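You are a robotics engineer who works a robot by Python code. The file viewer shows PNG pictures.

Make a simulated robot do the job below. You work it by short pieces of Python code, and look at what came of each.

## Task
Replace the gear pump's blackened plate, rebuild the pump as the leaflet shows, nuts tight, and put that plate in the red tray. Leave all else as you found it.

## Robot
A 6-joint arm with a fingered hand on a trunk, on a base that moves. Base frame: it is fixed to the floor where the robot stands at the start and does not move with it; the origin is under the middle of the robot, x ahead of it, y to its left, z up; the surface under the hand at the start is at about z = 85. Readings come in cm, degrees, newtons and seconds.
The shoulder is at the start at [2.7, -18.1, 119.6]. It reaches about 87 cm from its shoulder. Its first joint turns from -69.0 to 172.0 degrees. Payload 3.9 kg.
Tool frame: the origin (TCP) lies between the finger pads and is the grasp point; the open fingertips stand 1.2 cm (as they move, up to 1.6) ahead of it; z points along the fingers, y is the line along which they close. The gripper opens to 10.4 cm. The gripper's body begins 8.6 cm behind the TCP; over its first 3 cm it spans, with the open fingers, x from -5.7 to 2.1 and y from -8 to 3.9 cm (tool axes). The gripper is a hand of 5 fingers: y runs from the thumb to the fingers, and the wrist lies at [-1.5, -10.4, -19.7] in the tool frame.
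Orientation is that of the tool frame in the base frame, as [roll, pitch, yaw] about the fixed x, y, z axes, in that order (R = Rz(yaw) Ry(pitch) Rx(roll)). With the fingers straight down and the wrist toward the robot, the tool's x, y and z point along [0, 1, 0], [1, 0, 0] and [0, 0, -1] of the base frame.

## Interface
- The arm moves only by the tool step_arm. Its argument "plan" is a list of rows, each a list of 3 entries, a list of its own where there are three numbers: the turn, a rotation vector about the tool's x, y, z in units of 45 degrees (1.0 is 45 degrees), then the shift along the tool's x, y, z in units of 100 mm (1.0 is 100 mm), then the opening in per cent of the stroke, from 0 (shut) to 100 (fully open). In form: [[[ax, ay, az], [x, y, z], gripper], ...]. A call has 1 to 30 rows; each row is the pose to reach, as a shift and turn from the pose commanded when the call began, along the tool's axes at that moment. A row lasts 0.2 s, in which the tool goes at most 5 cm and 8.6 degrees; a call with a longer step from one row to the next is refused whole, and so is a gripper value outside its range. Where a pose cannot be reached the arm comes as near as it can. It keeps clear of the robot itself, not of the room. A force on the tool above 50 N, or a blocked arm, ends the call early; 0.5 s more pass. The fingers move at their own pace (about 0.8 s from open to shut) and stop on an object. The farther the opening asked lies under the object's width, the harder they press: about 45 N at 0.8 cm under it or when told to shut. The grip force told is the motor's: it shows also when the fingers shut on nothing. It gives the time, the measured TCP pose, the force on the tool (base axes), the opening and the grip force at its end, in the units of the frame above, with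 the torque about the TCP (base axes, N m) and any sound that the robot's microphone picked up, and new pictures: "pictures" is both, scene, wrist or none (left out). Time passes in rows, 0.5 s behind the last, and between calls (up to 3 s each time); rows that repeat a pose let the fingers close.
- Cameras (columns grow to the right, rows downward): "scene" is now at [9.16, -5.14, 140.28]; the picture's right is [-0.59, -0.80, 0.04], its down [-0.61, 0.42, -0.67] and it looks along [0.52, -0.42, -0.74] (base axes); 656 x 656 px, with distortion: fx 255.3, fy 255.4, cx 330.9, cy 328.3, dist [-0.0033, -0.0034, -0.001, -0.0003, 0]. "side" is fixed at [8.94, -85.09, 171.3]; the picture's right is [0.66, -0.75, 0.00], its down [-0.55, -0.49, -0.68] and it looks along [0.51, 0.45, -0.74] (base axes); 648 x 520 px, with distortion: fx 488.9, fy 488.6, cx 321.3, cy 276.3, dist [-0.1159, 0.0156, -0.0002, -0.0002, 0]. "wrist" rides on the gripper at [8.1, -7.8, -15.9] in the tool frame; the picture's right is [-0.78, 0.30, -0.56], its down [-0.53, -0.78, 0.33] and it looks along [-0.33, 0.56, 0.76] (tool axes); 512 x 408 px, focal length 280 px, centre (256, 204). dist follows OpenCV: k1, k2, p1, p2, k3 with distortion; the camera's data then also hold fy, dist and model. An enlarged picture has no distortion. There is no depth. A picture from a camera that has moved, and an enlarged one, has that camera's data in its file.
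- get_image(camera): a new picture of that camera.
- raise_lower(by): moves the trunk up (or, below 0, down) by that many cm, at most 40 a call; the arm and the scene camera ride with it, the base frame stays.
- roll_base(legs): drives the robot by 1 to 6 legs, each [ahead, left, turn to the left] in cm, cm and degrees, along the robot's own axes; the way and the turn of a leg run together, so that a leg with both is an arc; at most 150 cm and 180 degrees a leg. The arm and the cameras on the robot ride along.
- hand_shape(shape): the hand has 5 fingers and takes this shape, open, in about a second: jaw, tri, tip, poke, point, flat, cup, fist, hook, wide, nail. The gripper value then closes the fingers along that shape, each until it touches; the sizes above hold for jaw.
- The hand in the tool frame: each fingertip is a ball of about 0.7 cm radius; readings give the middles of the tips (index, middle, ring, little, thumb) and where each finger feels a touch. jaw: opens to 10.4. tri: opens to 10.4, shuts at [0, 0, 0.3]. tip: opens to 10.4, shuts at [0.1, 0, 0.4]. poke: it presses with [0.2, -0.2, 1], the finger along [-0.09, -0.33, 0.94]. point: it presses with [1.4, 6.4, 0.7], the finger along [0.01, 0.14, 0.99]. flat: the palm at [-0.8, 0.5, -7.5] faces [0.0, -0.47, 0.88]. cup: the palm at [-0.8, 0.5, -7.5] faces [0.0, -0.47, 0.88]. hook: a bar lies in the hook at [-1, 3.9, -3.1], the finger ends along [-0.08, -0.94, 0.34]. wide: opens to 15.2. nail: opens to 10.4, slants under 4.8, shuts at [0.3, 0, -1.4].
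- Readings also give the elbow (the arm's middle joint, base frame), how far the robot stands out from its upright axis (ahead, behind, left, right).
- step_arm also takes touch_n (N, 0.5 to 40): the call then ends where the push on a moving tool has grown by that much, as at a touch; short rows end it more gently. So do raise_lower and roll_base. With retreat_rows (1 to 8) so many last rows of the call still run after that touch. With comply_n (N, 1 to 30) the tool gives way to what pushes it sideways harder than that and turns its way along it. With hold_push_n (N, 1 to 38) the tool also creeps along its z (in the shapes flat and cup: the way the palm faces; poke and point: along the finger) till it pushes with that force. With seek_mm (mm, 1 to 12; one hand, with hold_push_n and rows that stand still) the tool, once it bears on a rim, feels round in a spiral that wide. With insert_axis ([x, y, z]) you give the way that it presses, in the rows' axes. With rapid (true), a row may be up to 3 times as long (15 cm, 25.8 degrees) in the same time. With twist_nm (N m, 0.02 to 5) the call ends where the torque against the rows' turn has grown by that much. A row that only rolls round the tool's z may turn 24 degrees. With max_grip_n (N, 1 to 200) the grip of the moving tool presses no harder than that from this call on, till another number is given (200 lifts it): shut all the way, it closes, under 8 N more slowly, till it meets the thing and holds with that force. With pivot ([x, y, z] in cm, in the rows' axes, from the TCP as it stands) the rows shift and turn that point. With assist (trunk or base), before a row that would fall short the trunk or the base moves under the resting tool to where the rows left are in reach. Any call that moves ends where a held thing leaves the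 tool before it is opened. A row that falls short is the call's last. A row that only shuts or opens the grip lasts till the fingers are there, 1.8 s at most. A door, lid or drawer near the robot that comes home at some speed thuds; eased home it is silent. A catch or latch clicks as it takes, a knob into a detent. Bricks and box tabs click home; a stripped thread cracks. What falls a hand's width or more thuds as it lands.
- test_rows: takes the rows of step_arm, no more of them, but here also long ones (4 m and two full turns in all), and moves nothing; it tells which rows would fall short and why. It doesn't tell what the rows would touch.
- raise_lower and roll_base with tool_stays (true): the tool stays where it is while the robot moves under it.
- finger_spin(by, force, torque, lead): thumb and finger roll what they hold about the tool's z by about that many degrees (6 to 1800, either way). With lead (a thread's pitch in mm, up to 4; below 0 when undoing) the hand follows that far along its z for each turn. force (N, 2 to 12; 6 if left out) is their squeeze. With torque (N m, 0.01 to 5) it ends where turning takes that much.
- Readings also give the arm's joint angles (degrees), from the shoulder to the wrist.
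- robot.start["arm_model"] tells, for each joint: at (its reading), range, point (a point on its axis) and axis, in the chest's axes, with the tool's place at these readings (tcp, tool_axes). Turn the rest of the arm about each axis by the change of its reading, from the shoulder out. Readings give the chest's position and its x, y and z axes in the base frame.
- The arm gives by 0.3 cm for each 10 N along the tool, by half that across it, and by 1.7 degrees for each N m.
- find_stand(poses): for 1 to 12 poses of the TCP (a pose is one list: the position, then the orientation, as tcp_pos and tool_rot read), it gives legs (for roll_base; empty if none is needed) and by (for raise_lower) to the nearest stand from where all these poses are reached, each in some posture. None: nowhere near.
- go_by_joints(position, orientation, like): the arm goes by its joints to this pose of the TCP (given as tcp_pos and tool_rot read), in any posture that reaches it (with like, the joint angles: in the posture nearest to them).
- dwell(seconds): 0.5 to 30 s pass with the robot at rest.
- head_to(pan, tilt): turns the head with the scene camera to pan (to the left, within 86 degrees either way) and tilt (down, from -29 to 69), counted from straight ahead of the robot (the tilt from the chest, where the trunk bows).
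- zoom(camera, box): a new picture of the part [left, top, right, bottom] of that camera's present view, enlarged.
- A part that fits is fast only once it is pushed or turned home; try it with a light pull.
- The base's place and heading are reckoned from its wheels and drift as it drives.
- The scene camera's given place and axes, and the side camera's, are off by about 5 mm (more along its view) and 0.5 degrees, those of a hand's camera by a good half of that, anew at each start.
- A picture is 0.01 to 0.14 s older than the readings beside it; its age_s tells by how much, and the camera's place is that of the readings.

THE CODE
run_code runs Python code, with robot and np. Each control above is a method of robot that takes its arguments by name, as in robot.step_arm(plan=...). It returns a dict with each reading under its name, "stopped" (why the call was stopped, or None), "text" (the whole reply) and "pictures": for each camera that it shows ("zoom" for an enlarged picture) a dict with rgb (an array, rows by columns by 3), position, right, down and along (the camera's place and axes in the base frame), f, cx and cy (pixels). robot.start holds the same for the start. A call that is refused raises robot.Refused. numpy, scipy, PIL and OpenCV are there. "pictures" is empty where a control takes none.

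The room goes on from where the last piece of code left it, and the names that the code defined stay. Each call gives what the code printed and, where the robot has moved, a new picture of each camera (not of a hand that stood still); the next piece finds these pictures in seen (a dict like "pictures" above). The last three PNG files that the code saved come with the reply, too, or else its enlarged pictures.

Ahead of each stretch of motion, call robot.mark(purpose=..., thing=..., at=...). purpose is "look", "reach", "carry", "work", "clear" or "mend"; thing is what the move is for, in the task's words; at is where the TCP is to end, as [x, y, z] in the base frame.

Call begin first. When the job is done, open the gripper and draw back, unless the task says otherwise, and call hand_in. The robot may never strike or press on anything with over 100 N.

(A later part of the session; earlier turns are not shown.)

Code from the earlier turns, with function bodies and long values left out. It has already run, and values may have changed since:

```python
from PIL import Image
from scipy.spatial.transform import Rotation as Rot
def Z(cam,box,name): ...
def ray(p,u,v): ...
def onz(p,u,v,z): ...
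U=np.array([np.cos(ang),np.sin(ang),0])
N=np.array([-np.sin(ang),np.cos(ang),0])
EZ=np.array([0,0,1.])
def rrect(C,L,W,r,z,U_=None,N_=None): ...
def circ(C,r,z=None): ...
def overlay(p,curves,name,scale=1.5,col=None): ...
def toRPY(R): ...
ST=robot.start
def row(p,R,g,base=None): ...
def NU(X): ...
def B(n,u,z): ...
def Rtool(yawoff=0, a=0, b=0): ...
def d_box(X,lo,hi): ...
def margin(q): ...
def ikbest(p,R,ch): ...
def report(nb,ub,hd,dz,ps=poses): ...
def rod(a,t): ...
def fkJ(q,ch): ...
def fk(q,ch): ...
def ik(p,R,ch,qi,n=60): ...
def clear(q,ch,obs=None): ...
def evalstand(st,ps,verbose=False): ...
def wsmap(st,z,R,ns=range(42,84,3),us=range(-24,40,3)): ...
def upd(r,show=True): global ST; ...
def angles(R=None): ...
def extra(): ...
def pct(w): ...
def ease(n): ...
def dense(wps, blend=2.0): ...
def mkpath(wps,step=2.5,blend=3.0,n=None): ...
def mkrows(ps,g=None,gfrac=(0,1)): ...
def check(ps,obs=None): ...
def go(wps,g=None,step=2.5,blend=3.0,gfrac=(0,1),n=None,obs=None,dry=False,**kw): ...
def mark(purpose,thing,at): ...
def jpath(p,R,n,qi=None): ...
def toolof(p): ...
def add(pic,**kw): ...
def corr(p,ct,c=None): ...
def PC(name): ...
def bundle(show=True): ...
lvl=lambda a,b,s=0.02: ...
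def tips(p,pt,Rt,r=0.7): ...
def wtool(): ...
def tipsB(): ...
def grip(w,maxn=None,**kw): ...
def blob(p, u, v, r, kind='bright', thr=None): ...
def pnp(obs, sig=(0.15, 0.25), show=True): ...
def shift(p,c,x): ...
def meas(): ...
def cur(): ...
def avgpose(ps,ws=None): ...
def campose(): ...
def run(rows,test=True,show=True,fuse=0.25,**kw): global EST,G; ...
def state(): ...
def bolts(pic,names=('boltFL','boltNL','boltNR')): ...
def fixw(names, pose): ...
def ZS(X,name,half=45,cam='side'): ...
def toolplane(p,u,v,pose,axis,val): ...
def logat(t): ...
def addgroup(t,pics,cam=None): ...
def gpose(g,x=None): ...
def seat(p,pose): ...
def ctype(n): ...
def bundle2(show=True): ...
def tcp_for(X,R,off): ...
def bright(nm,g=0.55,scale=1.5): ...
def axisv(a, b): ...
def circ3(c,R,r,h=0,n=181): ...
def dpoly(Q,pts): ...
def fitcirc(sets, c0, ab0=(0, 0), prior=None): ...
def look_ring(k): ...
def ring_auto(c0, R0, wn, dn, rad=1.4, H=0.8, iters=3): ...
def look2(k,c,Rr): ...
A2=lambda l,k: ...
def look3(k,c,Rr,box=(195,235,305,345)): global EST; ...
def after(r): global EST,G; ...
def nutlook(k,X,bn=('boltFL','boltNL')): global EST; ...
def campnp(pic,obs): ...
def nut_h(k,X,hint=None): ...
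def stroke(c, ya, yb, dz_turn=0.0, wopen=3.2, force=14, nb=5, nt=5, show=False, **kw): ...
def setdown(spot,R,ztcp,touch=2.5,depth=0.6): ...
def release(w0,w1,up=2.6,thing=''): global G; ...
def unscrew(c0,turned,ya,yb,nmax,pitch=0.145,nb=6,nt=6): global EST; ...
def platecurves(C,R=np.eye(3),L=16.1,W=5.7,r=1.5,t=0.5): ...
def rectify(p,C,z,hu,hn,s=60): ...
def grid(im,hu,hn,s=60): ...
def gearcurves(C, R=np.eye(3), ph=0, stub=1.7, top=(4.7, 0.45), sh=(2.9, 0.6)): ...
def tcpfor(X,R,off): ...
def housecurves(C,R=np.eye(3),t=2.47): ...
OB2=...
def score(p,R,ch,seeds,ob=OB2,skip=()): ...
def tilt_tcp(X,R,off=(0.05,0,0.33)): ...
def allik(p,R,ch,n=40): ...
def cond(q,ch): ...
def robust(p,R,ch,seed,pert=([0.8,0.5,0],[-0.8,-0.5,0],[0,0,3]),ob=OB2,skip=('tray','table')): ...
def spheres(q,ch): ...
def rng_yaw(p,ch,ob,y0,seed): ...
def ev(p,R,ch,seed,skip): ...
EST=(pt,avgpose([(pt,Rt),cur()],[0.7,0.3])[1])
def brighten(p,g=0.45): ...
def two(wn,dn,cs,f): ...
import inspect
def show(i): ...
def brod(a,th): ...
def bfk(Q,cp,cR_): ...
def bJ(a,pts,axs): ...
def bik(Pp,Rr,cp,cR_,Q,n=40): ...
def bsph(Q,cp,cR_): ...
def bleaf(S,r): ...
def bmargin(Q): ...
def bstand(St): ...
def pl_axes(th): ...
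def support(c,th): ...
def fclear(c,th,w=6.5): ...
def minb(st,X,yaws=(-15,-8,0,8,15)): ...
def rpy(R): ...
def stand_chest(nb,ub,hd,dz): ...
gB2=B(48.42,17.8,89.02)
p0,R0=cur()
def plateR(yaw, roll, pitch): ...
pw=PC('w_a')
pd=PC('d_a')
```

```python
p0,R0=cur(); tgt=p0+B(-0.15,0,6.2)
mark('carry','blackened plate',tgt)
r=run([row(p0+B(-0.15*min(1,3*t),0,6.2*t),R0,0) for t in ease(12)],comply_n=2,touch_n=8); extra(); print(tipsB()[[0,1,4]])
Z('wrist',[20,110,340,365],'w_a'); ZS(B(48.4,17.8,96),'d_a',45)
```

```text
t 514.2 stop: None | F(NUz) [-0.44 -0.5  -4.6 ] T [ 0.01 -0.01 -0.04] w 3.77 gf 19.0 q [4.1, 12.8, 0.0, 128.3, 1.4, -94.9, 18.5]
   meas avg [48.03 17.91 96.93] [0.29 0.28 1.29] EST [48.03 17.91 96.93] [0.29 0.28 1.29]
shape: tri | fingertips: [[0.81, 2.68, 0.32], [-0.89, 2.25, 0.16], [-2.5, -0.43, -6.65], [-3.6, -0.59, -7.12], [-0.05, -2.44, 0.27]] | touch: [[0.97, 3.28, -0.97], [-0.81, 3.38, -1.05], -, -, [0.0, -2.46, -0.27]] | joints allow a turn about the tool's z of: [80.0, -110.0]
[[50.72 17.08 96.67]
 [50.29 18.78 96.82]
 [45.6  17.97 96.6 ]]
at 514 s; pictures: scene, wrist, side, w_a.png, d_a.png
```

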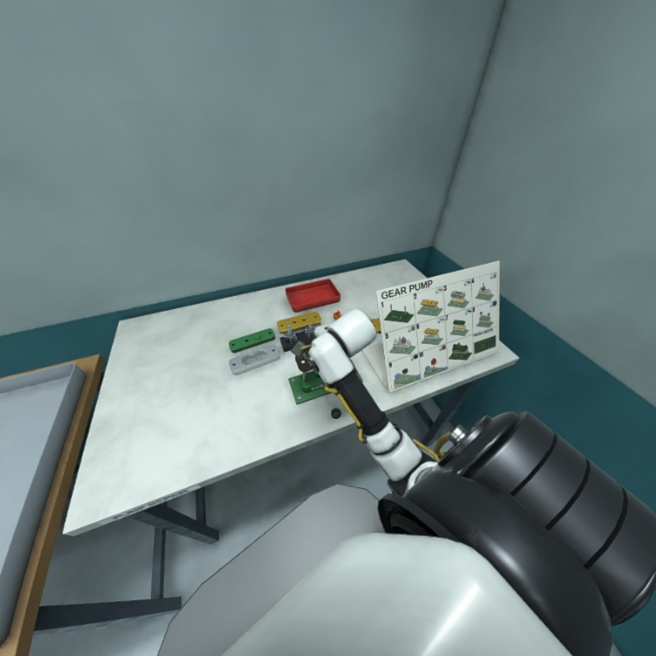

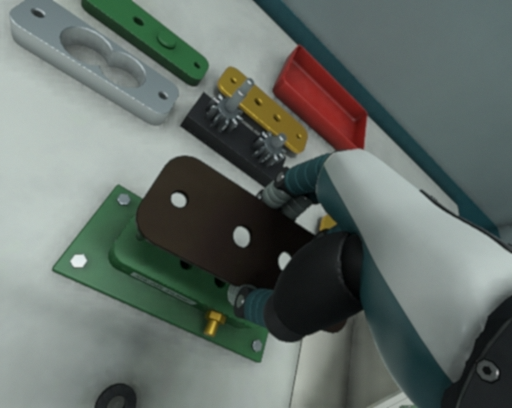

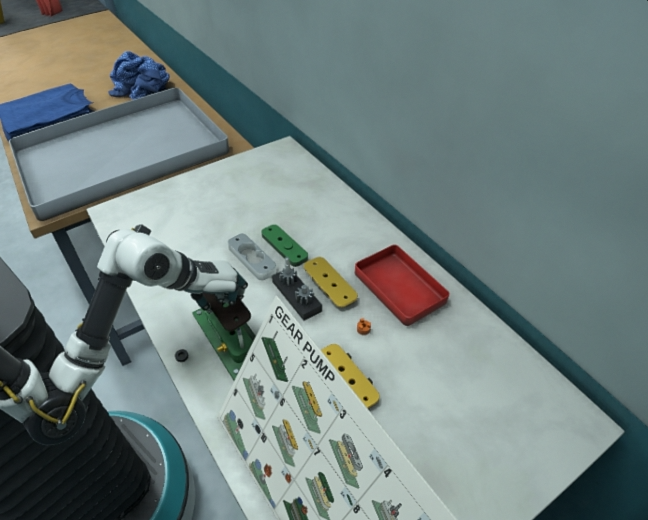

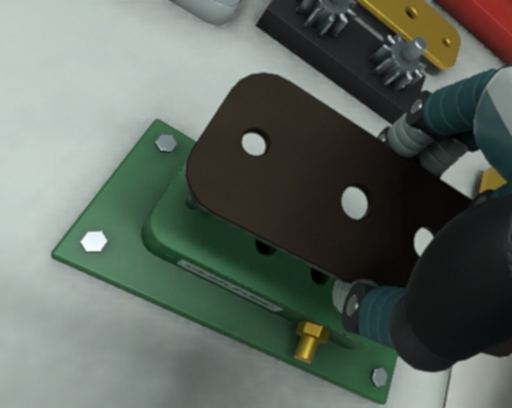

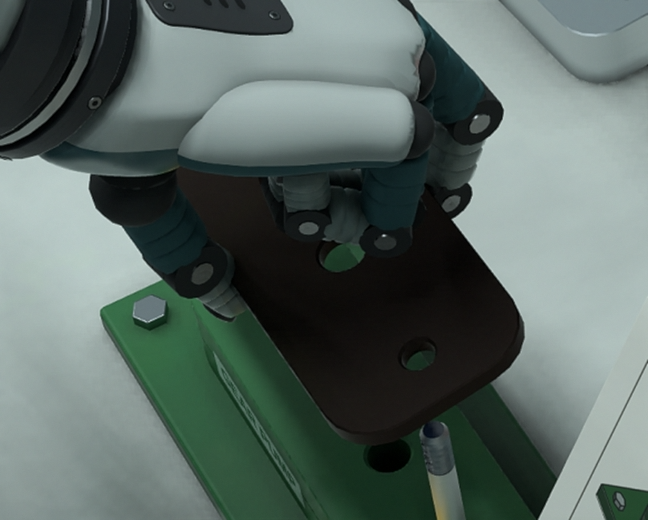

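```python
def simstand(st,P1,R1,q):
    out=[]
    for t in np.linspace(0,1,6):
        ch=stand_chest(st[0]*t,st[1]*t,st[2]*t,10); q,e=ik(P1,R1,ch,q,60); c=clear(q,ch,OB2); out.append((e,margin(q),cond(q,ch),c['leaf'][0],c['stud'][0],c['gear'][0],c['col'][0]))
    return q,ch,np.array(out)
qn=np.array(ST['joint angles'])
for st in [(10,-2,10),(10,-2,14),(10,-3,18),(9,-4,20),(11,0,8),(11,-1,12)]:
    for P1 in (B(73,23,97.5),):
        R1=Rtool(0,0,0); q,e=ik(P1,R1,stand_chest(0,0,0,10),qn,80); q,ch,o=simstand(st,P1,R1,q)
        s=''
        for X,R in ((B(86.9,27,92),Rtool(0,0,0)),(B(86.9,27,86.4),Rtool(0,0,0)),(B(87.9,27,86.4),Rtool(0,0,-3))):
            q,e=ik(X,R,ch,q,60); c=clear(q,ch,OB2); s+=f' | e{e:.2f} q4 {q[3]:.0f} cd {cond(q,ch):.1f} leaf {c["leaf"][0]} gear {c["gear"][0]} tray {c["tray"][0]}'
        a=np.radians(st[2]+14.8); ext=9*abs(np.cos(a))+8.5*abs(np.sin(a))+8
        print(st,'tableclr',round(33.3-st[0]-ext,1),np.round(o.min(0),1),round(o[:,0].max(),2),s)
ZS(B(87.8,27,87),'d_t',70)
```

```text
(10, -2, 10) tableclr 3.6 [ 0.  35.9  5.7  3.2  9.2 10.  10.2] 0.0  | e0.00 q4 44 cd 4.6 leaf 6.5 gear 13.9 tray 7.5 | e0.00 q4 22 cd 1.1 leaf 8.7 gear 10.5 tray 1.9 | e2.52 q4 26 cd 1.9 leaf 9.1 gear 10.6 tray 2.6
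(10, -2, 14) tableclr 3.3 [ 0.  37.   2.6  3.3  9.6 10.  10.4] 0.0  | e0.00 q4 51 cd 5.2 leaf 4.9 gear 13.9 tray 7.5 | e0.00 q4 36 cd 3.3 leaf 7.0 gear 10.5 tray 1.9 | e0.94 q4 2 cd 2.2 leaf 12.6 gear 13.3 tray 5.5
(10, -3, 18) tableclr 3.1 [ 0.  32.4  3.5  3.8  9.8  6.3 10.5] 10.19  | e0.00 q4 55 cd 5.1 leaf 3.5 gear 13.9 tray 7.5 | e0.00 q4 42 cd 3.9 leaf 5.9 gear 10.5 tray 1.9 | e0.09 q4 17 cd 0.1 leaf 9.9 gear 12.1 tray 1.9
(9, -4, 20) tableclr 4.1 [ 0.  32.1  2.3  4.4 10.1  3.9 10.7] 15.55  | e0.00 q4 51 cd 4.4 leaf 4.4 gear 13.9 tray 7.5 | e0.00 q4 35 cd 2.7 leaf 7.3 gear 10.5 tray 1.9 | e1.16 q4 2 cd 2.3 leaf 13.0 gear 11.1 tray 2.7
(11, 0, 8) tableclr 2.7 [ 0.  33.5  6.7  2.7  8.6 10.   9.7] 0.0  | e0.00 q4 49 cd 5.7 leaf 5.5 gear 13.9 tray 7.5 | e0.00 q4 34 cd 3.5 leaf 6.9 gear 10.5 tray 1.9 | e0.79 q4 2 cd 2.1 leaf 12.0 gear 15.4 tray 8.5
(11, -1, 12) tableclr 2.4 [ 0.  35.5  4.3  2.8  9.2 10.  10.2] 0.0  | e0.00 q4 54 cd 6.0 leaf 4.3 gear 13.9 tray 7.5 | e0.00 q4 42 cd 4.4 leaf 6.0 gear 10.5 tray 1.9 | e0.02 q4 15 cd 0.0 leaf 9.2 gear 12.1 tray 1.9
at 514 s; pictures: d_t.png
```

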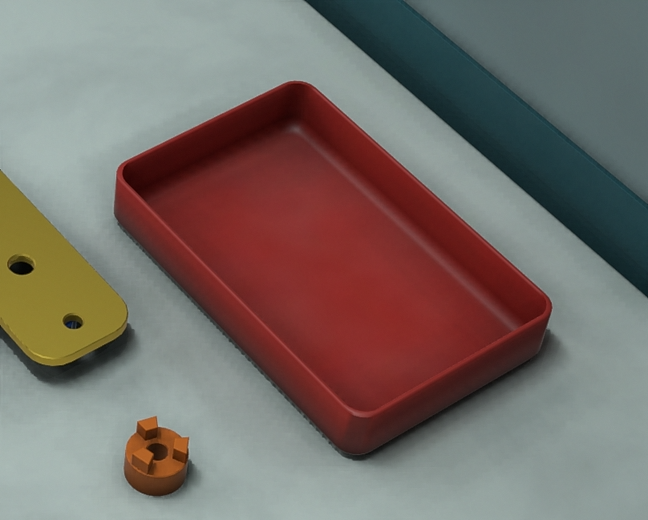

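```python
Z('side',[0,230,260,440],'d_c')
cs=[]
for z in (45,55,65,75,82,85,95):
    pts=[]
    for sx,sy,a0 in ((1,1,0),(-1,1,90),(-1,-1,180),(1,-1,270)):
        for a in np.radians(np.linspace(a0,a0+90,8)): pts.append([-0.6+9*sx+8*np.cos(a),8.5*sy+8*np.sin(a),z])
    cs.append(np.array(pts+[pts[0]]))
cs.append(np.array([B(33.3,u,85.05) for u in (-30,40)])); cs.append(circ(np.array([-0.37,-0.15,30.]),28.4))
overlay(brighten(PC('d_c')),cs,'c_ov.png',1.8)
print(ST['stands out'])
```

```text
[47.7, 28.4, 28.4, 36.1]
at 514 s; pictures: d_c.png, c_ov.png
```

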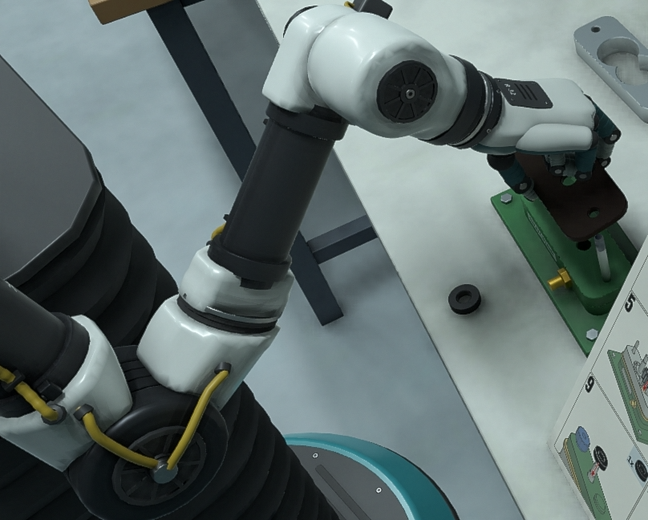

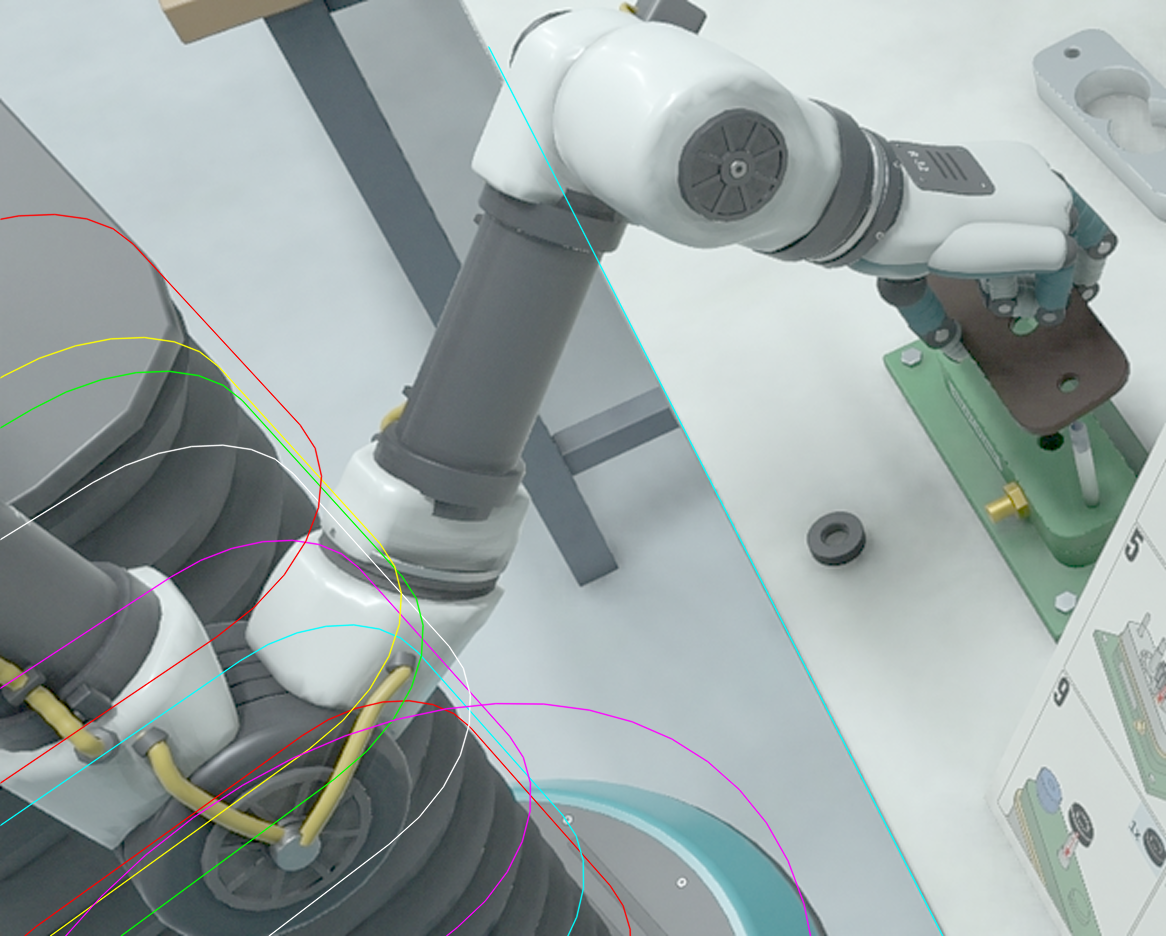

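```python
pt,Rt=cur()
def onx(p,u,v,x):
    o=np.array(p['position']); d=ray(p,u,v); d=d[1] if isinstance(d,tuple) else d
    ot=Rt.T@(o-pt); dt=Rt.T@d; return np.round(ot+dt*(x-ot[0])/dt[0],2)
pd=PC('d_a'); pw=PC('w_a')
print('thumb IP side',onx(pd,203,274,-0.95),'wrist',onx(pw,357,307,0.95))
print('mid DIP',onx(pd,453,204,-1.7),'PIP',onx(pd,480,124,-1.8))
print('idx DIP',onx(pw,383,139,1.65),'PIP',onx(pw,418,109,1.75))
pT=PC('d_t')
for nm,(u,v) in dict(NL=(116,168),FL=(297,79),FR=(555,303),NR=(358,420)).items(): print(nm,NU(onz(pT,u,v,88.5)))
for st in [(10,-1,12),(10,0,12),(10,1,14),(10,0,15),(10.5,0,9),(12,2,0),(9.5,1,18)]:
    P1=B(76,23.5,94); R1=Rtool(0,0,0); q,e=ik(P1,R1,stand_chest(0,0,0,10),qn,80); q40=q[3]; q,ch,o=simstand(st,P1,R1,q)
    s=''
    for X,R in ((B(87.6,27,92),Rtool(0,0,0)),(B(87.6,27,86.7),Rtool(0,0,0)),(B(87.6,27,86.7),Rtool(0,0,3))):
        q,e=ik(X,R,ch,q,60); c=clear(q,ch,OB2); s+=f' | e{e:.2f} q4 {q[3]:.0f} cd {cond(q,ch):.1f} leaf {c["leaf"][0]}'
    a=np.radians(st[2]+14.8); ext=16.4*np.cos(a)+16.5*np.sin(a)
    print(st,'boxclr',round(33.3-st[0]-ext,1),round(q40),np.round(o.min(0),1),round(o[:,0].max(),2),s)
```

```text
thumb IP side [-0.95 -3.32 -2.04] wrist [ 0.95 -3.64 -2.27]
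mid DIP [-1.7   3.7  -0.95] PIP [-1.8   4.9  -3.65]
idx DIP [ 1.65  3.73 -0.99] PIP [ 1.75  4.13 -3.41]
NL [81.96 17.17 88.5 ]
FL [94.12 17.11 88.5 ]
FR [94.58 36.52 88.5 ]
NR [81.72 36.77 88.5 ]
(10, -1, 12) boxclr 1.2 38 [ 0.  36.5  4.6  1.7  7.7  7.  10.5] 0.0  | e0.00 q4 44 cd 4.6 leaf 6.0 | e0.00 q4 25 cd 1.6 leaf 8.1 | e0.00 q4 35 cd 3.4 leaf 6.9
(10, 0, 12) boxclr 1.2 38 [ 0.  36.5  4.6  1.4  7.6  7.  10.4] 0.0  | e0.00 q4 45 cd 4.8 leaf 5.5 | e0.00 q4 28 cd 2.3 leaf 7.4 | e0.00 q4 37 cd 3.8 leaf 6.4
(10, 1, 14) boxclr 1.0 38 [ 0.  36.5  4.6  0.6  7.5  7.  10.4] 0.0  | e0.00 q4 49 cd 5.4 leaf 4.3 | e0.00 q4 36 cd 3.5 leaf 6.1 | e0.00 q4 42 cd 4.6 leaf 5.1
(10, 0, 15) boxclr 0.9 38 [ 0.  36.5  4.6  0.5  7.7  7.  10.6] 0.0  | e0.00 q4 50 cd 5.3 leaf 4.3 | e0.00 q4 37 cd 3.5 leaf 6.3 | e0.00 q4 43 cd 4.6 leaf 5.2
(10.5, 0, 9) boxclr 1.1 38 [ 0.  36.5  4.6  2.2  6.9  7.  10. ] 0.0  | e0.00 q4 43 cd 4.7 leaf 6.1 | e0.00 q4 23 cd 1.5 leaf 7.9 | e0.00 q4 34 cd 3.5 leaf 6.9
(12, 2, 0) boxclr 1.2 38 [ 0.  36.5  4.6  5.7  5.   7.   6.4] 0.0  | e0.00 q4 36 cd 4.1 leaf 6.7 | e0.46 q4 2 cd 2.0 leaf 9.0 | e0.00 q4 2 cd 2.0 leaf 8.5
(9.5, 1, 18) boxclr 1.1 38 [ 0.  36.5  4.6  0.3  7.9  7.  10.8] 0.0  | e0.00 q4 53 cd 5.4 leaf 3.1 | e0.00 q4 40 cd 4.0 leaf 5.2 | e0.00 q4 46 cd 4.8 leaf 4.1
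at 514 s; pictures: none, as the robot has not moved
```

```python
P1=B(76,20.5,96.2); R1=Rtool(0,0,1)
q,e=ik(P1,R1,stand_chest(0,0,0,10),qn,80); q,ch,o=simstand((10,-1,12),P1,R1,q); print(np.round(o,1))
mark('carry','blackened plate',B(87.7,27,86.7))
r=go([(B(60,19,97.8),Rtool(0,0,1)),(B(70,20,97.5),R1),(P1,R1)],step=2.6,obs=OB2); extra()
d=B(10,-1,0); dl=Rot.from_euler('z',-6+0.2,degrees=True).apply(d); LEG=[round(float(dl[0]),2),round(float(dl[1]),2),12.0]; print(LEG)
Z('side',[230,200,420,352],'d_ref'); Z('wrist',[0,0,512,408],'w_ref'); REFPOSE=cur()
```

```text
[[ 0.  36.9  5.9 13.2 14.1  8.1 12.1]
 [ 0.  40.8  8.1 11.9 11.4  8.1 10.6]
 [ 0.  42.5  9.3 10.1  9.3  8.1 10. ]
 [ 0.  39.8  9.5  8.   7.9  8.1 10. ]
 [ 0.  38.6  8.7  5.5  7.4  8.1 10.9]
 [ 0.  39.5  7.3  3.   8.4  8.1 12.7]]
check: margin 17.1 max dq 7.4 {'leaf': (9.0, 'palm'), 'stud': (7.0, 'palm'), 'gear': (8.0, 'palm'), 'table': (13.5, 'fore'), 'tray': (12.0, 'palm'), 'col': (2.7, 'upper')} q end [ 54.  14.   0.  45.   5. -62.   6.]
t 518.6 stop: None | F(NUz) [ 0.66  0.14 -4.4 ] T [-0.01 -0.03 -0.01] w 3.76 gf 18.8 q [52.1, 14.1, 0.0, 49.7, 5.3, -63.5, 5.7]
   meas avg [76.03 20.35 96.09] [ 0.35 -0.14  1.38] EST [76.  20.5 96.2] [ 0. -0.  1.]
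shape: tri | fingertips: [[0.81, 2.68, 0.32], [-0.89, 2.25, 0.16], [-2.5, -0.43, -6.65], [-3.6, -0.59, -7.12], [0.0, -2.38, 0.15]] | touch: [[0.94, 3.31, -0.96], [-0.81, 3.29, -1.12], -, -, [0.04, -2.39, -0.26]] | joints allow a turn about the tool's z of: [50.0, -30.0]
[9.71, -2.59, 12.0]
at 519 s; pictures: scene, wrist, side, d_ref.png, w_ref.png
```

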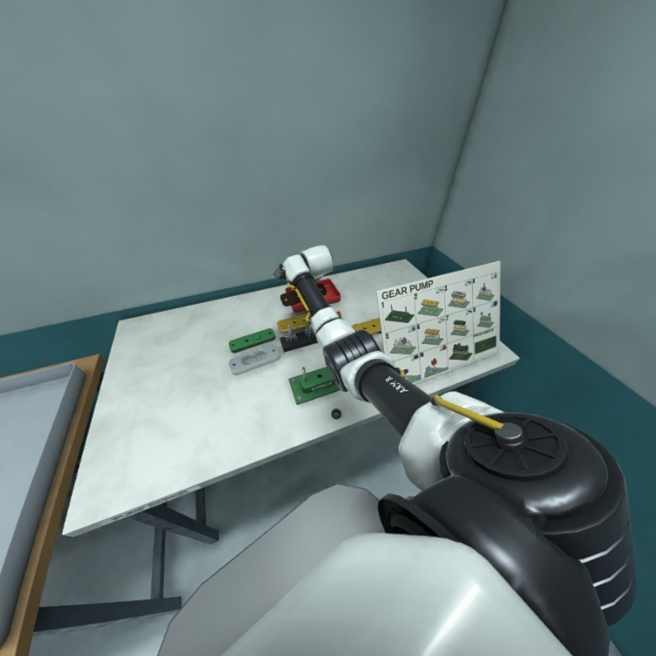

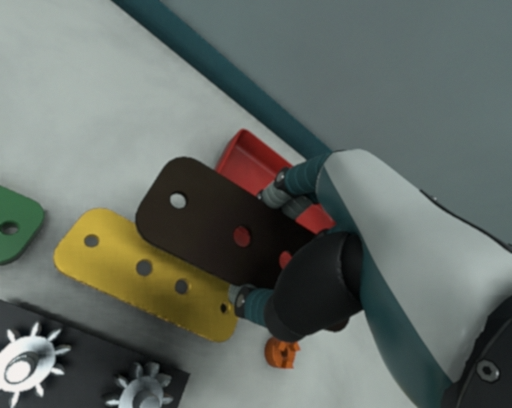

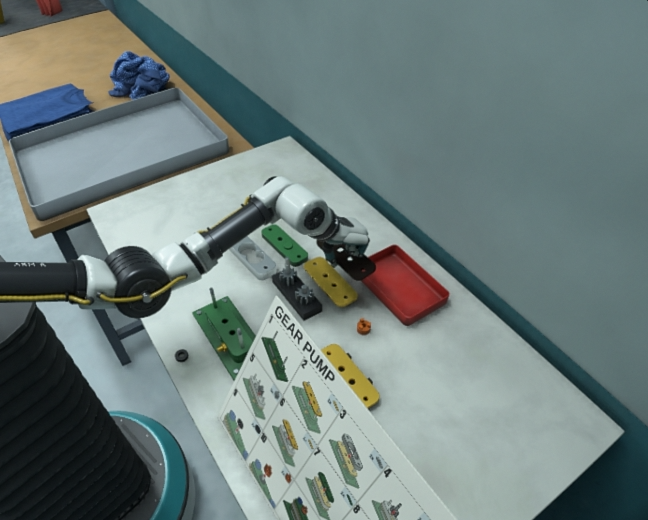

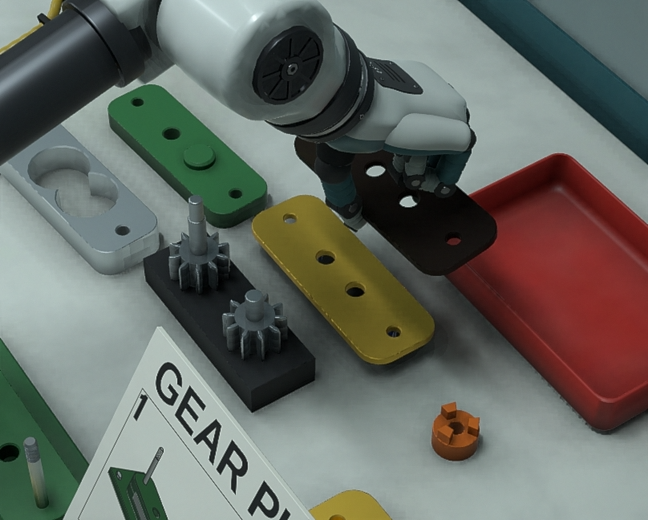

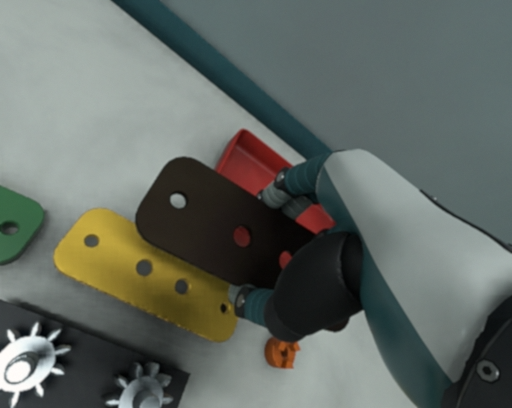

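```python
REF={}
def snapref(tag):
    out={}
    for nm,box in dict(pump=[275,350,355,430],parts=[215,300,305,390],leaf=[370,270,500,400],left=[50,440,150,540],farl=[80,290,160,370]).items():
        out[nm]=robot.zoom(camera='scene',box=[float(b) for b in box])['pictures']['zoom']
    out['full']=robot.get_image(camera='scene')['pictures']['scene']
    out['base']=robot.zoom(camera='side',box=[90.,400.,240.,520.])['pictures']['zoom']
    out['st']=dict(ST); REF[tag]=out
snapref('A')
r=robot.roll_base(legs=[LEG],tool_stays=True); upd(r); print(r['text'])
m=avgpose([meas(),campose()]); print(NU(m[0]),angles(m[1]))
Z('side',[230,200,420,352],'d_b'); Z('wrist',[0,0,512,408],'w_b')
```

```text
t 521.1 stop: None | F(NUz) [-0.19  0.05 -3.9 ] T [-0.01 -0.05 -0.03] w 3.77 gf 19.0 q [12.0, 42.1, 0.0, 99.4, 23.1, -75.6, 32.7]
t: 521.1
tcp_pos: [68.18, -39.31, 96.08]
tool_rot: [178.6, -0.1, 75.1]
ft_force: [-0.2, 0.0, -3.9]
torque: [0.0, 0.05, -0.03]
grip_width: 3.77
grip_force: 19.0
shape: tri
fingertips: [[0.81, 2.68, 0.32], [-0.89, 2.25, 0.16], [-2.5, -0.43, -6.65], [-3.6, -0.59, -7.12], [0.0, -2.38, 0.15]]
touch: [[1.01, 3.27, -0.91], [-0.76, 3.3, -1.1], -, -, [0.03, -2.43, -0.32]]
joint angles: [12.0, 42.1, 0.0, 99.4, 23.1, -75.6, 32.7]
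elbow: [27.33, -39.09, 106.41]
trunk travel left (down, up): [-40.1, 5.7]
robot x, y, heading: [9.87, -1.04, 11.9]
stands out: [54.6, 31.3, 28.4, 55.4]
chest position: [7.58, -2.63, 129.75]
chest axes: [[0.9785, 0.2057, -0.0115], [-0.2057, 0.9786, 0.0043], [0.0121, -0.0018, 0.9999]]
head pan, tilt: [-36.5, 44.5]
[76.   20.51 96.11] [-0.12 -0.1   1.43]
at 521 s; pictures: scene, wrist, side, d_b.png, w_b.png
```

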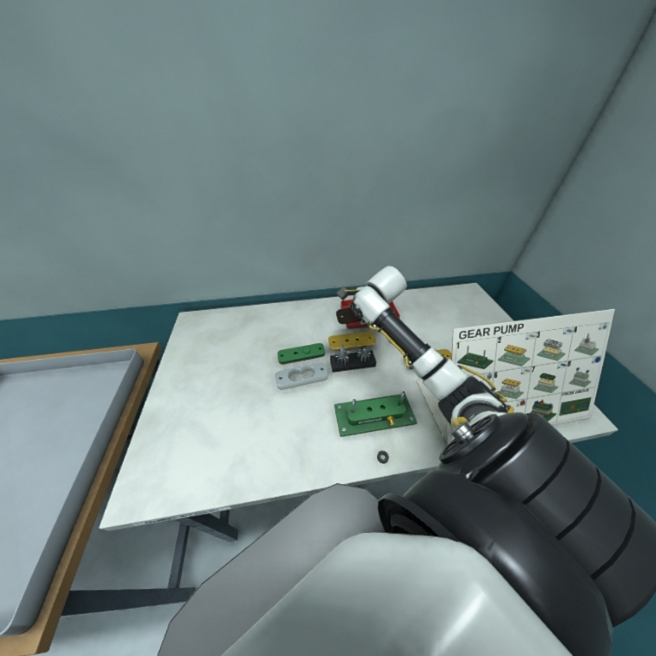

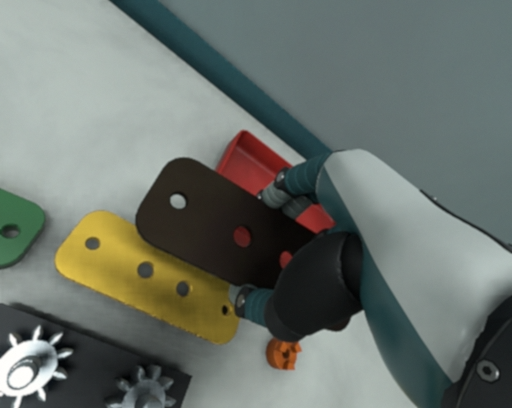

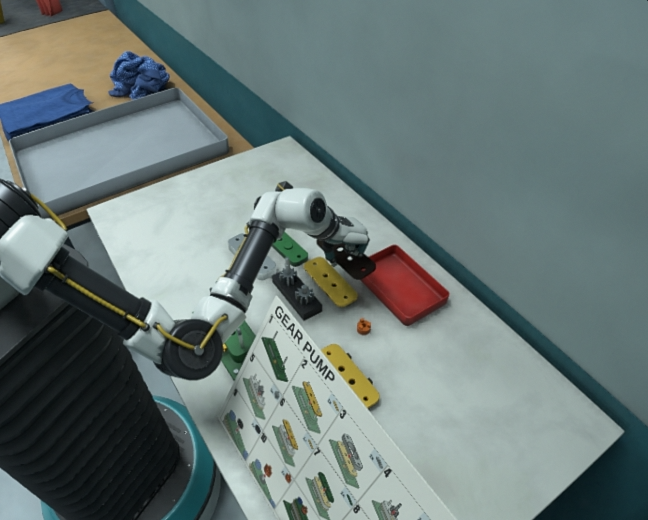

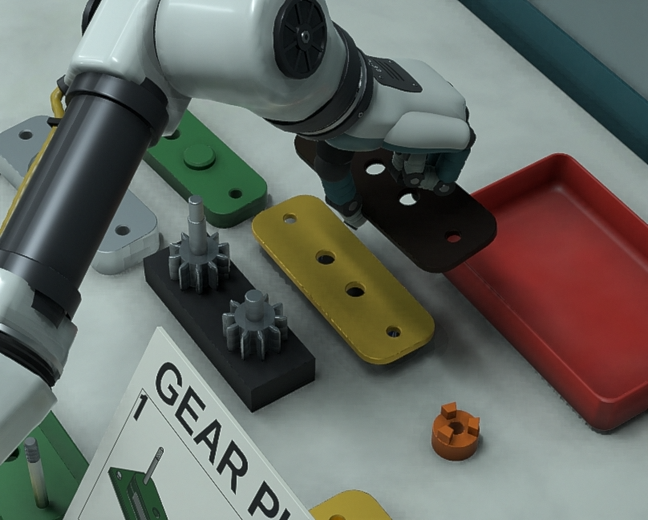

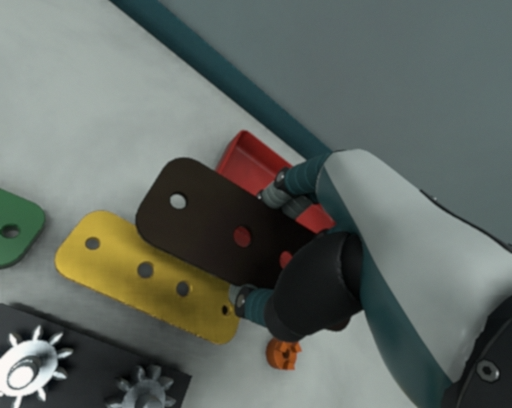

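```python
EST=avgpose([EST,m]); Z('scene',[325,380,425,450],'s_base')
Rt_=Rtool(0,0,2); XT=B(87.7,26.9,86.6)
mark('carry','blackened plate',XT)
r=go([(B(87.7,26.9,94.5),Rt_),(B(87.7,26.9,89.8),Rt_)],step=2.4,obs=OB2); extra()
ZS(B(87.8,27,88),'d_t',55); Z('wrist',[20,90,380,377],'w_t')
```

```text
check: margin 39.5 max dq 8.7 {'leaf': (2.2, 'fore'), 'stud': (7.9, 'fore'), 'gear': (8.1, 'palm'), 'table': (8.4, 'palm'), 'tray': (5.2, 'palm'), 'col': (12.6, 'upper')} q end [ 42.  34.   0.  45.  23. -52.   4.]
t 524.5 stop: None | F(NUz) [ 0.34  0.12 -4.4 ] T [-0.03 -0.03  0.02] w 3.75 gf 18.8 q [40.1, 34.8, 0.0, 47.1, 22.9, -52.7, 4.8]
   meas avg [87.8  26.9  89.81] [-0.04 -0.06  2.31] EST [87.7 26.9 89.8] [-0. -0.  2.]
shape: tri | fingertips: [[0.81, 2.68, 0.32], [-0.89, 2.25, 0.16], [-2.5, -0.43, -6.65], [-3.6, -0.59, -7.12], [0.0, -2.38, 0.15]] | touch: [[1.02, 3.28, -1.16], [-0.76, 3.37, -1.25], -, -, [0.08, -2.43, -0.43]] | joints allow a turn about the tool's z of: [50.0, -20.0]
at 524 s; pictures: scene, wrist, side, s_base.png, d_t.png, w_t.png
```

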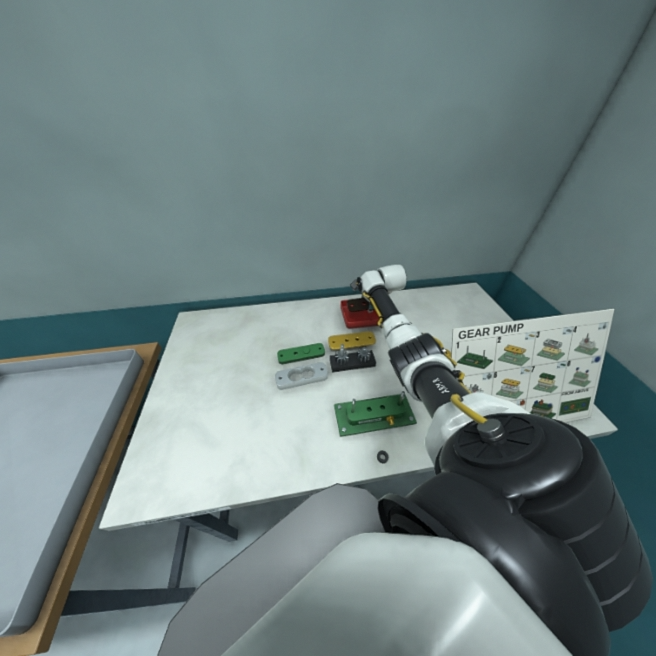

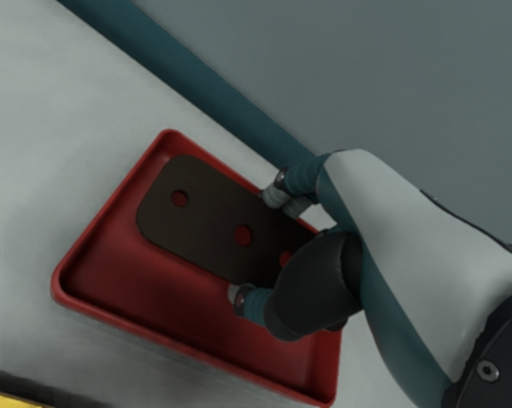

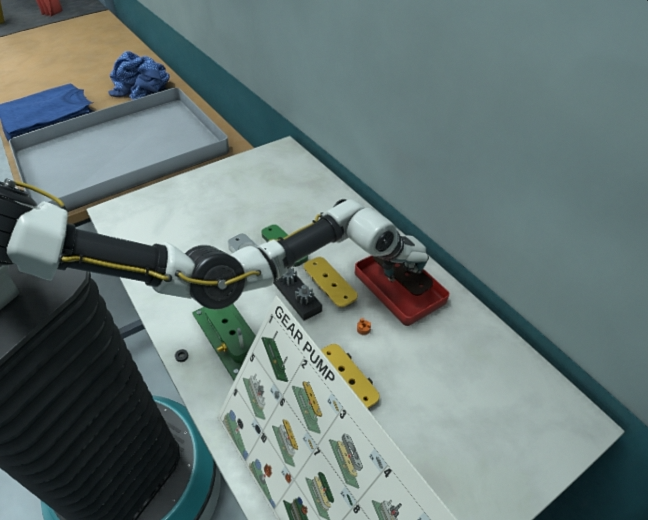

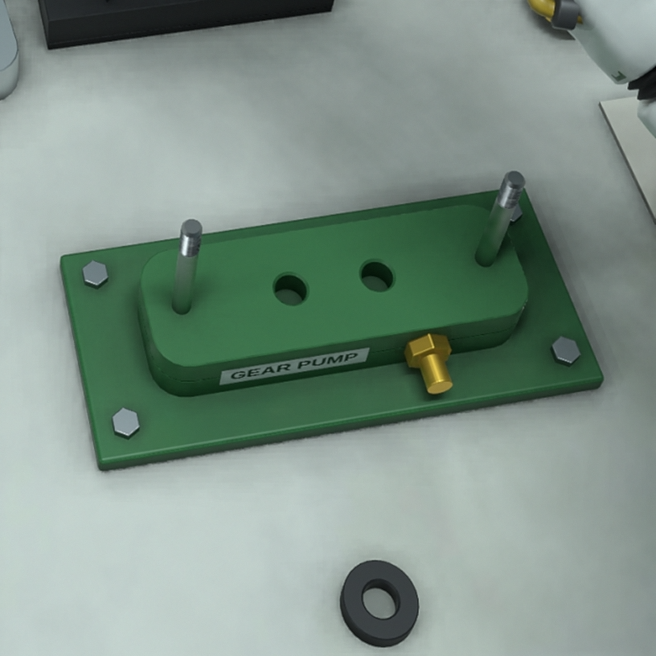

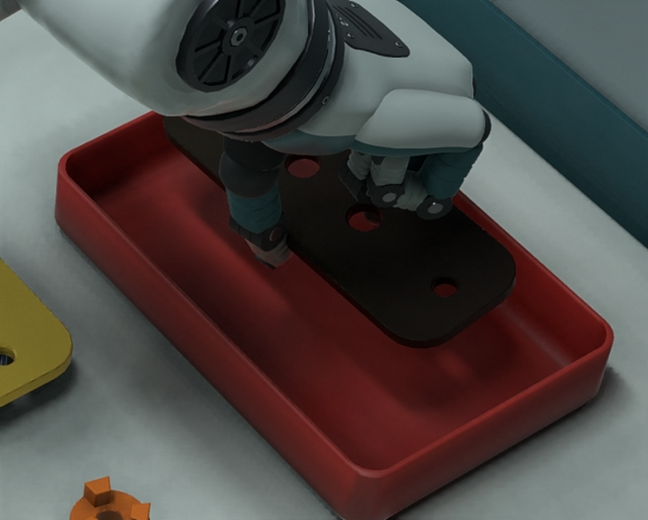

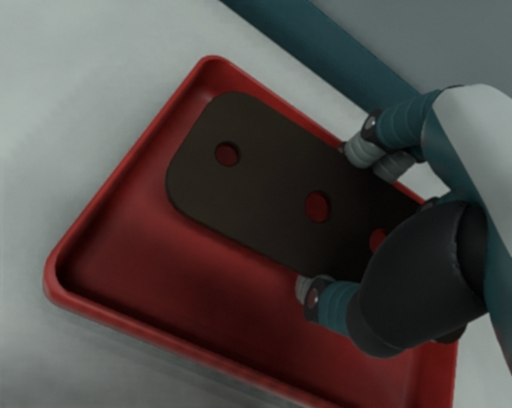

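```python
pt,Rt=cur(); Cp=pt+B(0.4,0,0.95)
cs=platecurves(Cp,plateR(0,10,-2))[:1]+platecurves(Cp,plateR(0,10,-2))[2:]+[rrect(B(88.1,26.9,88.5),16.1,5.7,1.5,0) if False else platecurves(B(88.1,26.9,88.5))[0]]
two('w_t','d_t',cs,'b_ov.png')
```

```text
at 524 s; pictures: b_ov.png
```

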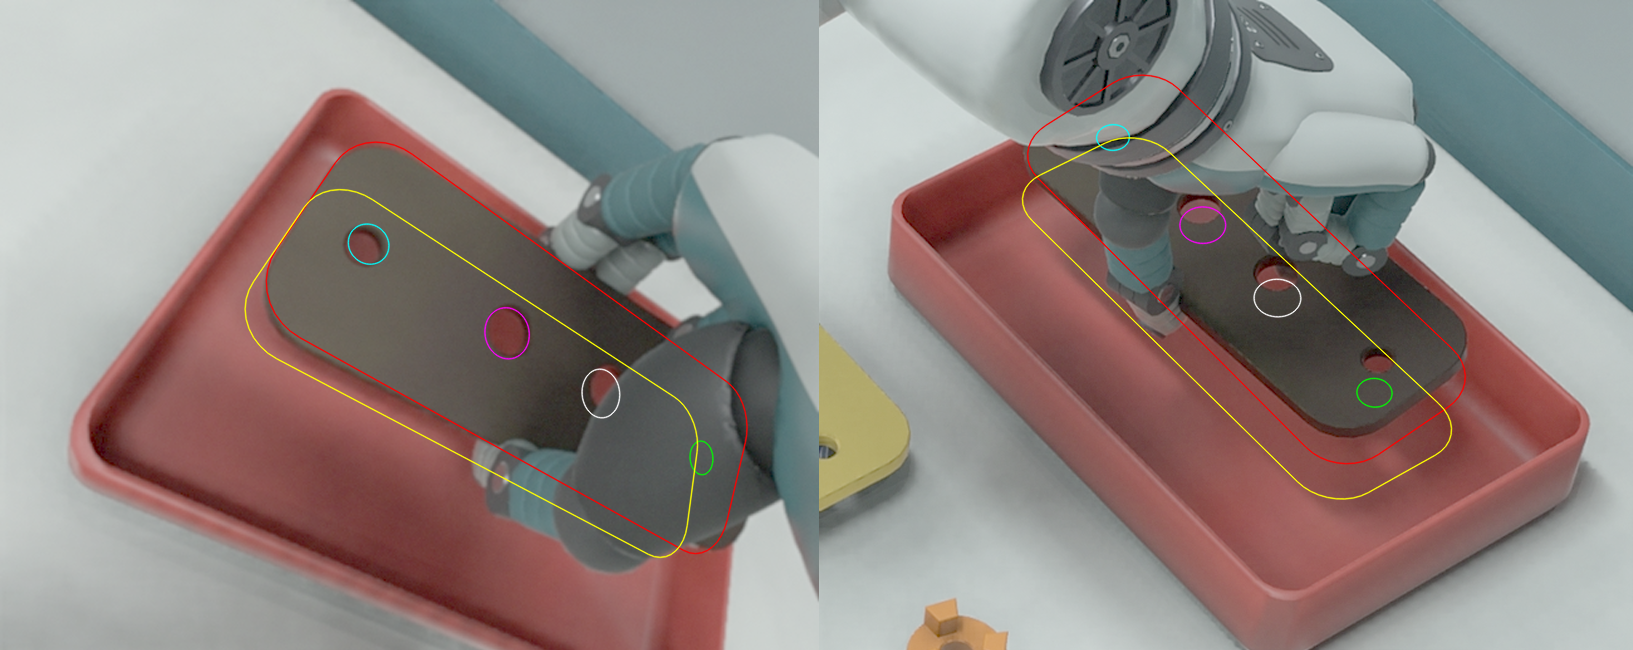

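```python
XT=B(87.75,27.35,86.45); mark('carry','blackened plate',XT)
r=go([(B(87.75,27.35,88.8),Rt_),(XT,Rt_)],n=9,blend=0.8,obs=OB2,touch_n=3); extra()
ZS(B(87.8,27,88),'d_t',55); Z('wrist',[20,90,380,377],'w_t')
```

```text
check: margin 30.7 max dq 3.1 {'leaf': (5.8, 'fore'), 'stud': (9.6, 'fore'), 'gear': (10.7, 'cam'), 'table': (5.1, 'palm'), 'tray': (2.0, 'palm'), 'col': (13.5, 'upper')} q end [ 46.  33.   0.  33.  23. -44.  -1.]
t 527.0 stop: stopped in row 9: the force on the tool changed by as much as was asked; the commanded pose now lies on the row's line, as far along as the tool got | F(NUz) [ 0.   0.  -3.4] T [ 0.01 -0.01  0.  ] w 3.75 gf 18.6 q [43.4, 33.3, 0.0, 36.8, 23.3, -45.7, 0.7]
   meas avg [87.82 27.25 86.64] [-0.   -0.09  2.26] EST [87.82 27.25 86.64] [-0.   -0.09  2.26]
shape: tri | fingertips: [[0.81, 2.68, 0.32], [-0.89, 2.25, 0.16], [-2.5, -0.43, -6.65], [-3.6, -0.59, -7.12], [0.0, -2.38, 0.15]] | touch: [[1.0, 3.28, -1.1], [-0.71, 3.36, -1.18], -, -, [0.08, -2.42, -0.29]] | joints allow a turn about the tool's z of: [40.0, -10.0] | stopped in row 9: the force on the tool changed by as much as was asked; the commanded pose now lies on the row's line, as far along as the tool got
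at 527 s; pictures: scene, wrist, side, d_t.png, w_t.png
```

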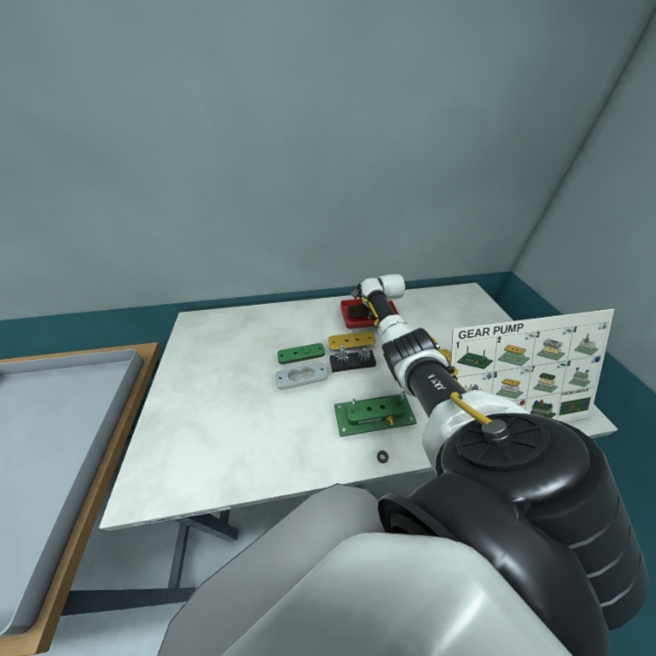

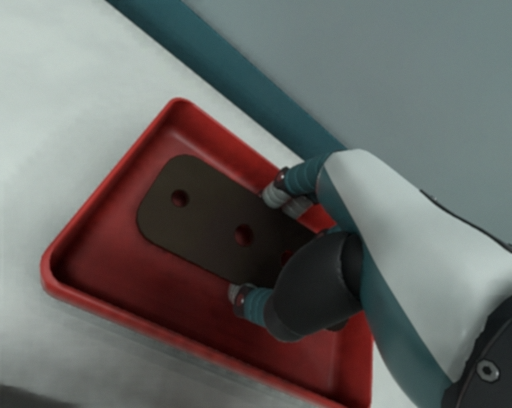

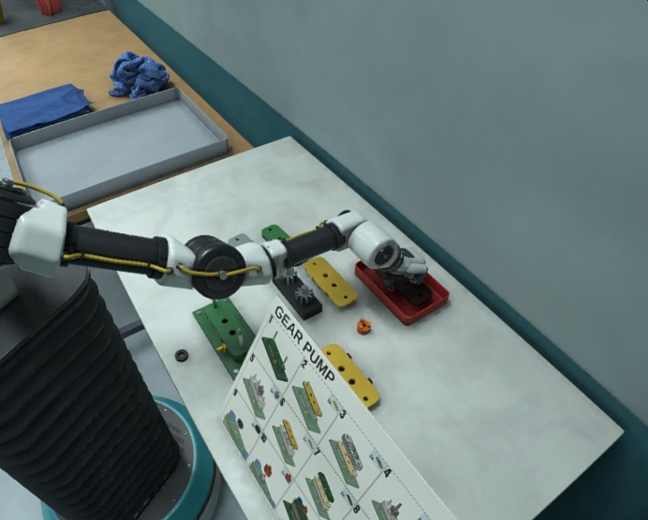

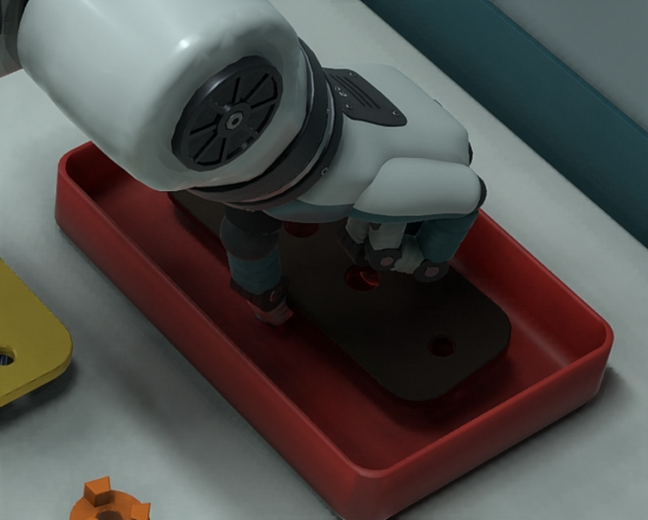

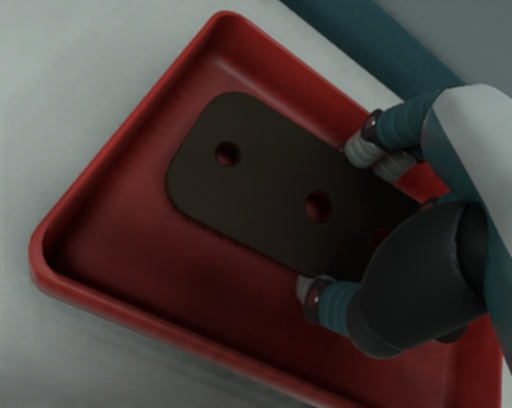

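```python
p0,R0=cur(); mark('clear','blackened plate',p0+[0,0,5]); G=pct(3.8)
rows=[row(p0+[0,0,z],R0,pct(w)) for z,w in ((0.05,4.3),(0.1,4.9),(0.15,5.5),(0.2,6.0),(0.25,6.3),(0.4,6.3),(1.0,6.3),(2.3,6.3),(3.8,6.3),(4.6,6.3))]
r=run(rows); extra()
ZS(B(87.8,27,88),'d_t',55); Z('wrist',[20,90,380,377],'w_t')
```

```text
t 530.3 stop: None | F(NUz) [-0.22 -0.46  0.4 ] T [ 0.03 -0.01  0.03] w 6.47 gf 0.1 q [40.6, 35.7, 0.0, 48.5, 23.4, -54.6, 4.8]
   meas avg [87.97 27.28 91.33] [-0.   -0.11  2.43] EST [87.85 27.26 91.26] [-0.   -0.09  2.3 ]
shape: tri | fingertips: [[0.87, 4.01, 0.38], [-0.89, 3.89, 0.4], [-2.51, -0.66, -5.44], [-3.72, -0.84, -6.26], [0.01, -3.86, 0.35]] | joints allow a turn about the tool's z of: [50.0, -20.0]
at 530 s; pictures: scene, wrist, side, d_t.png, w_t.png
```

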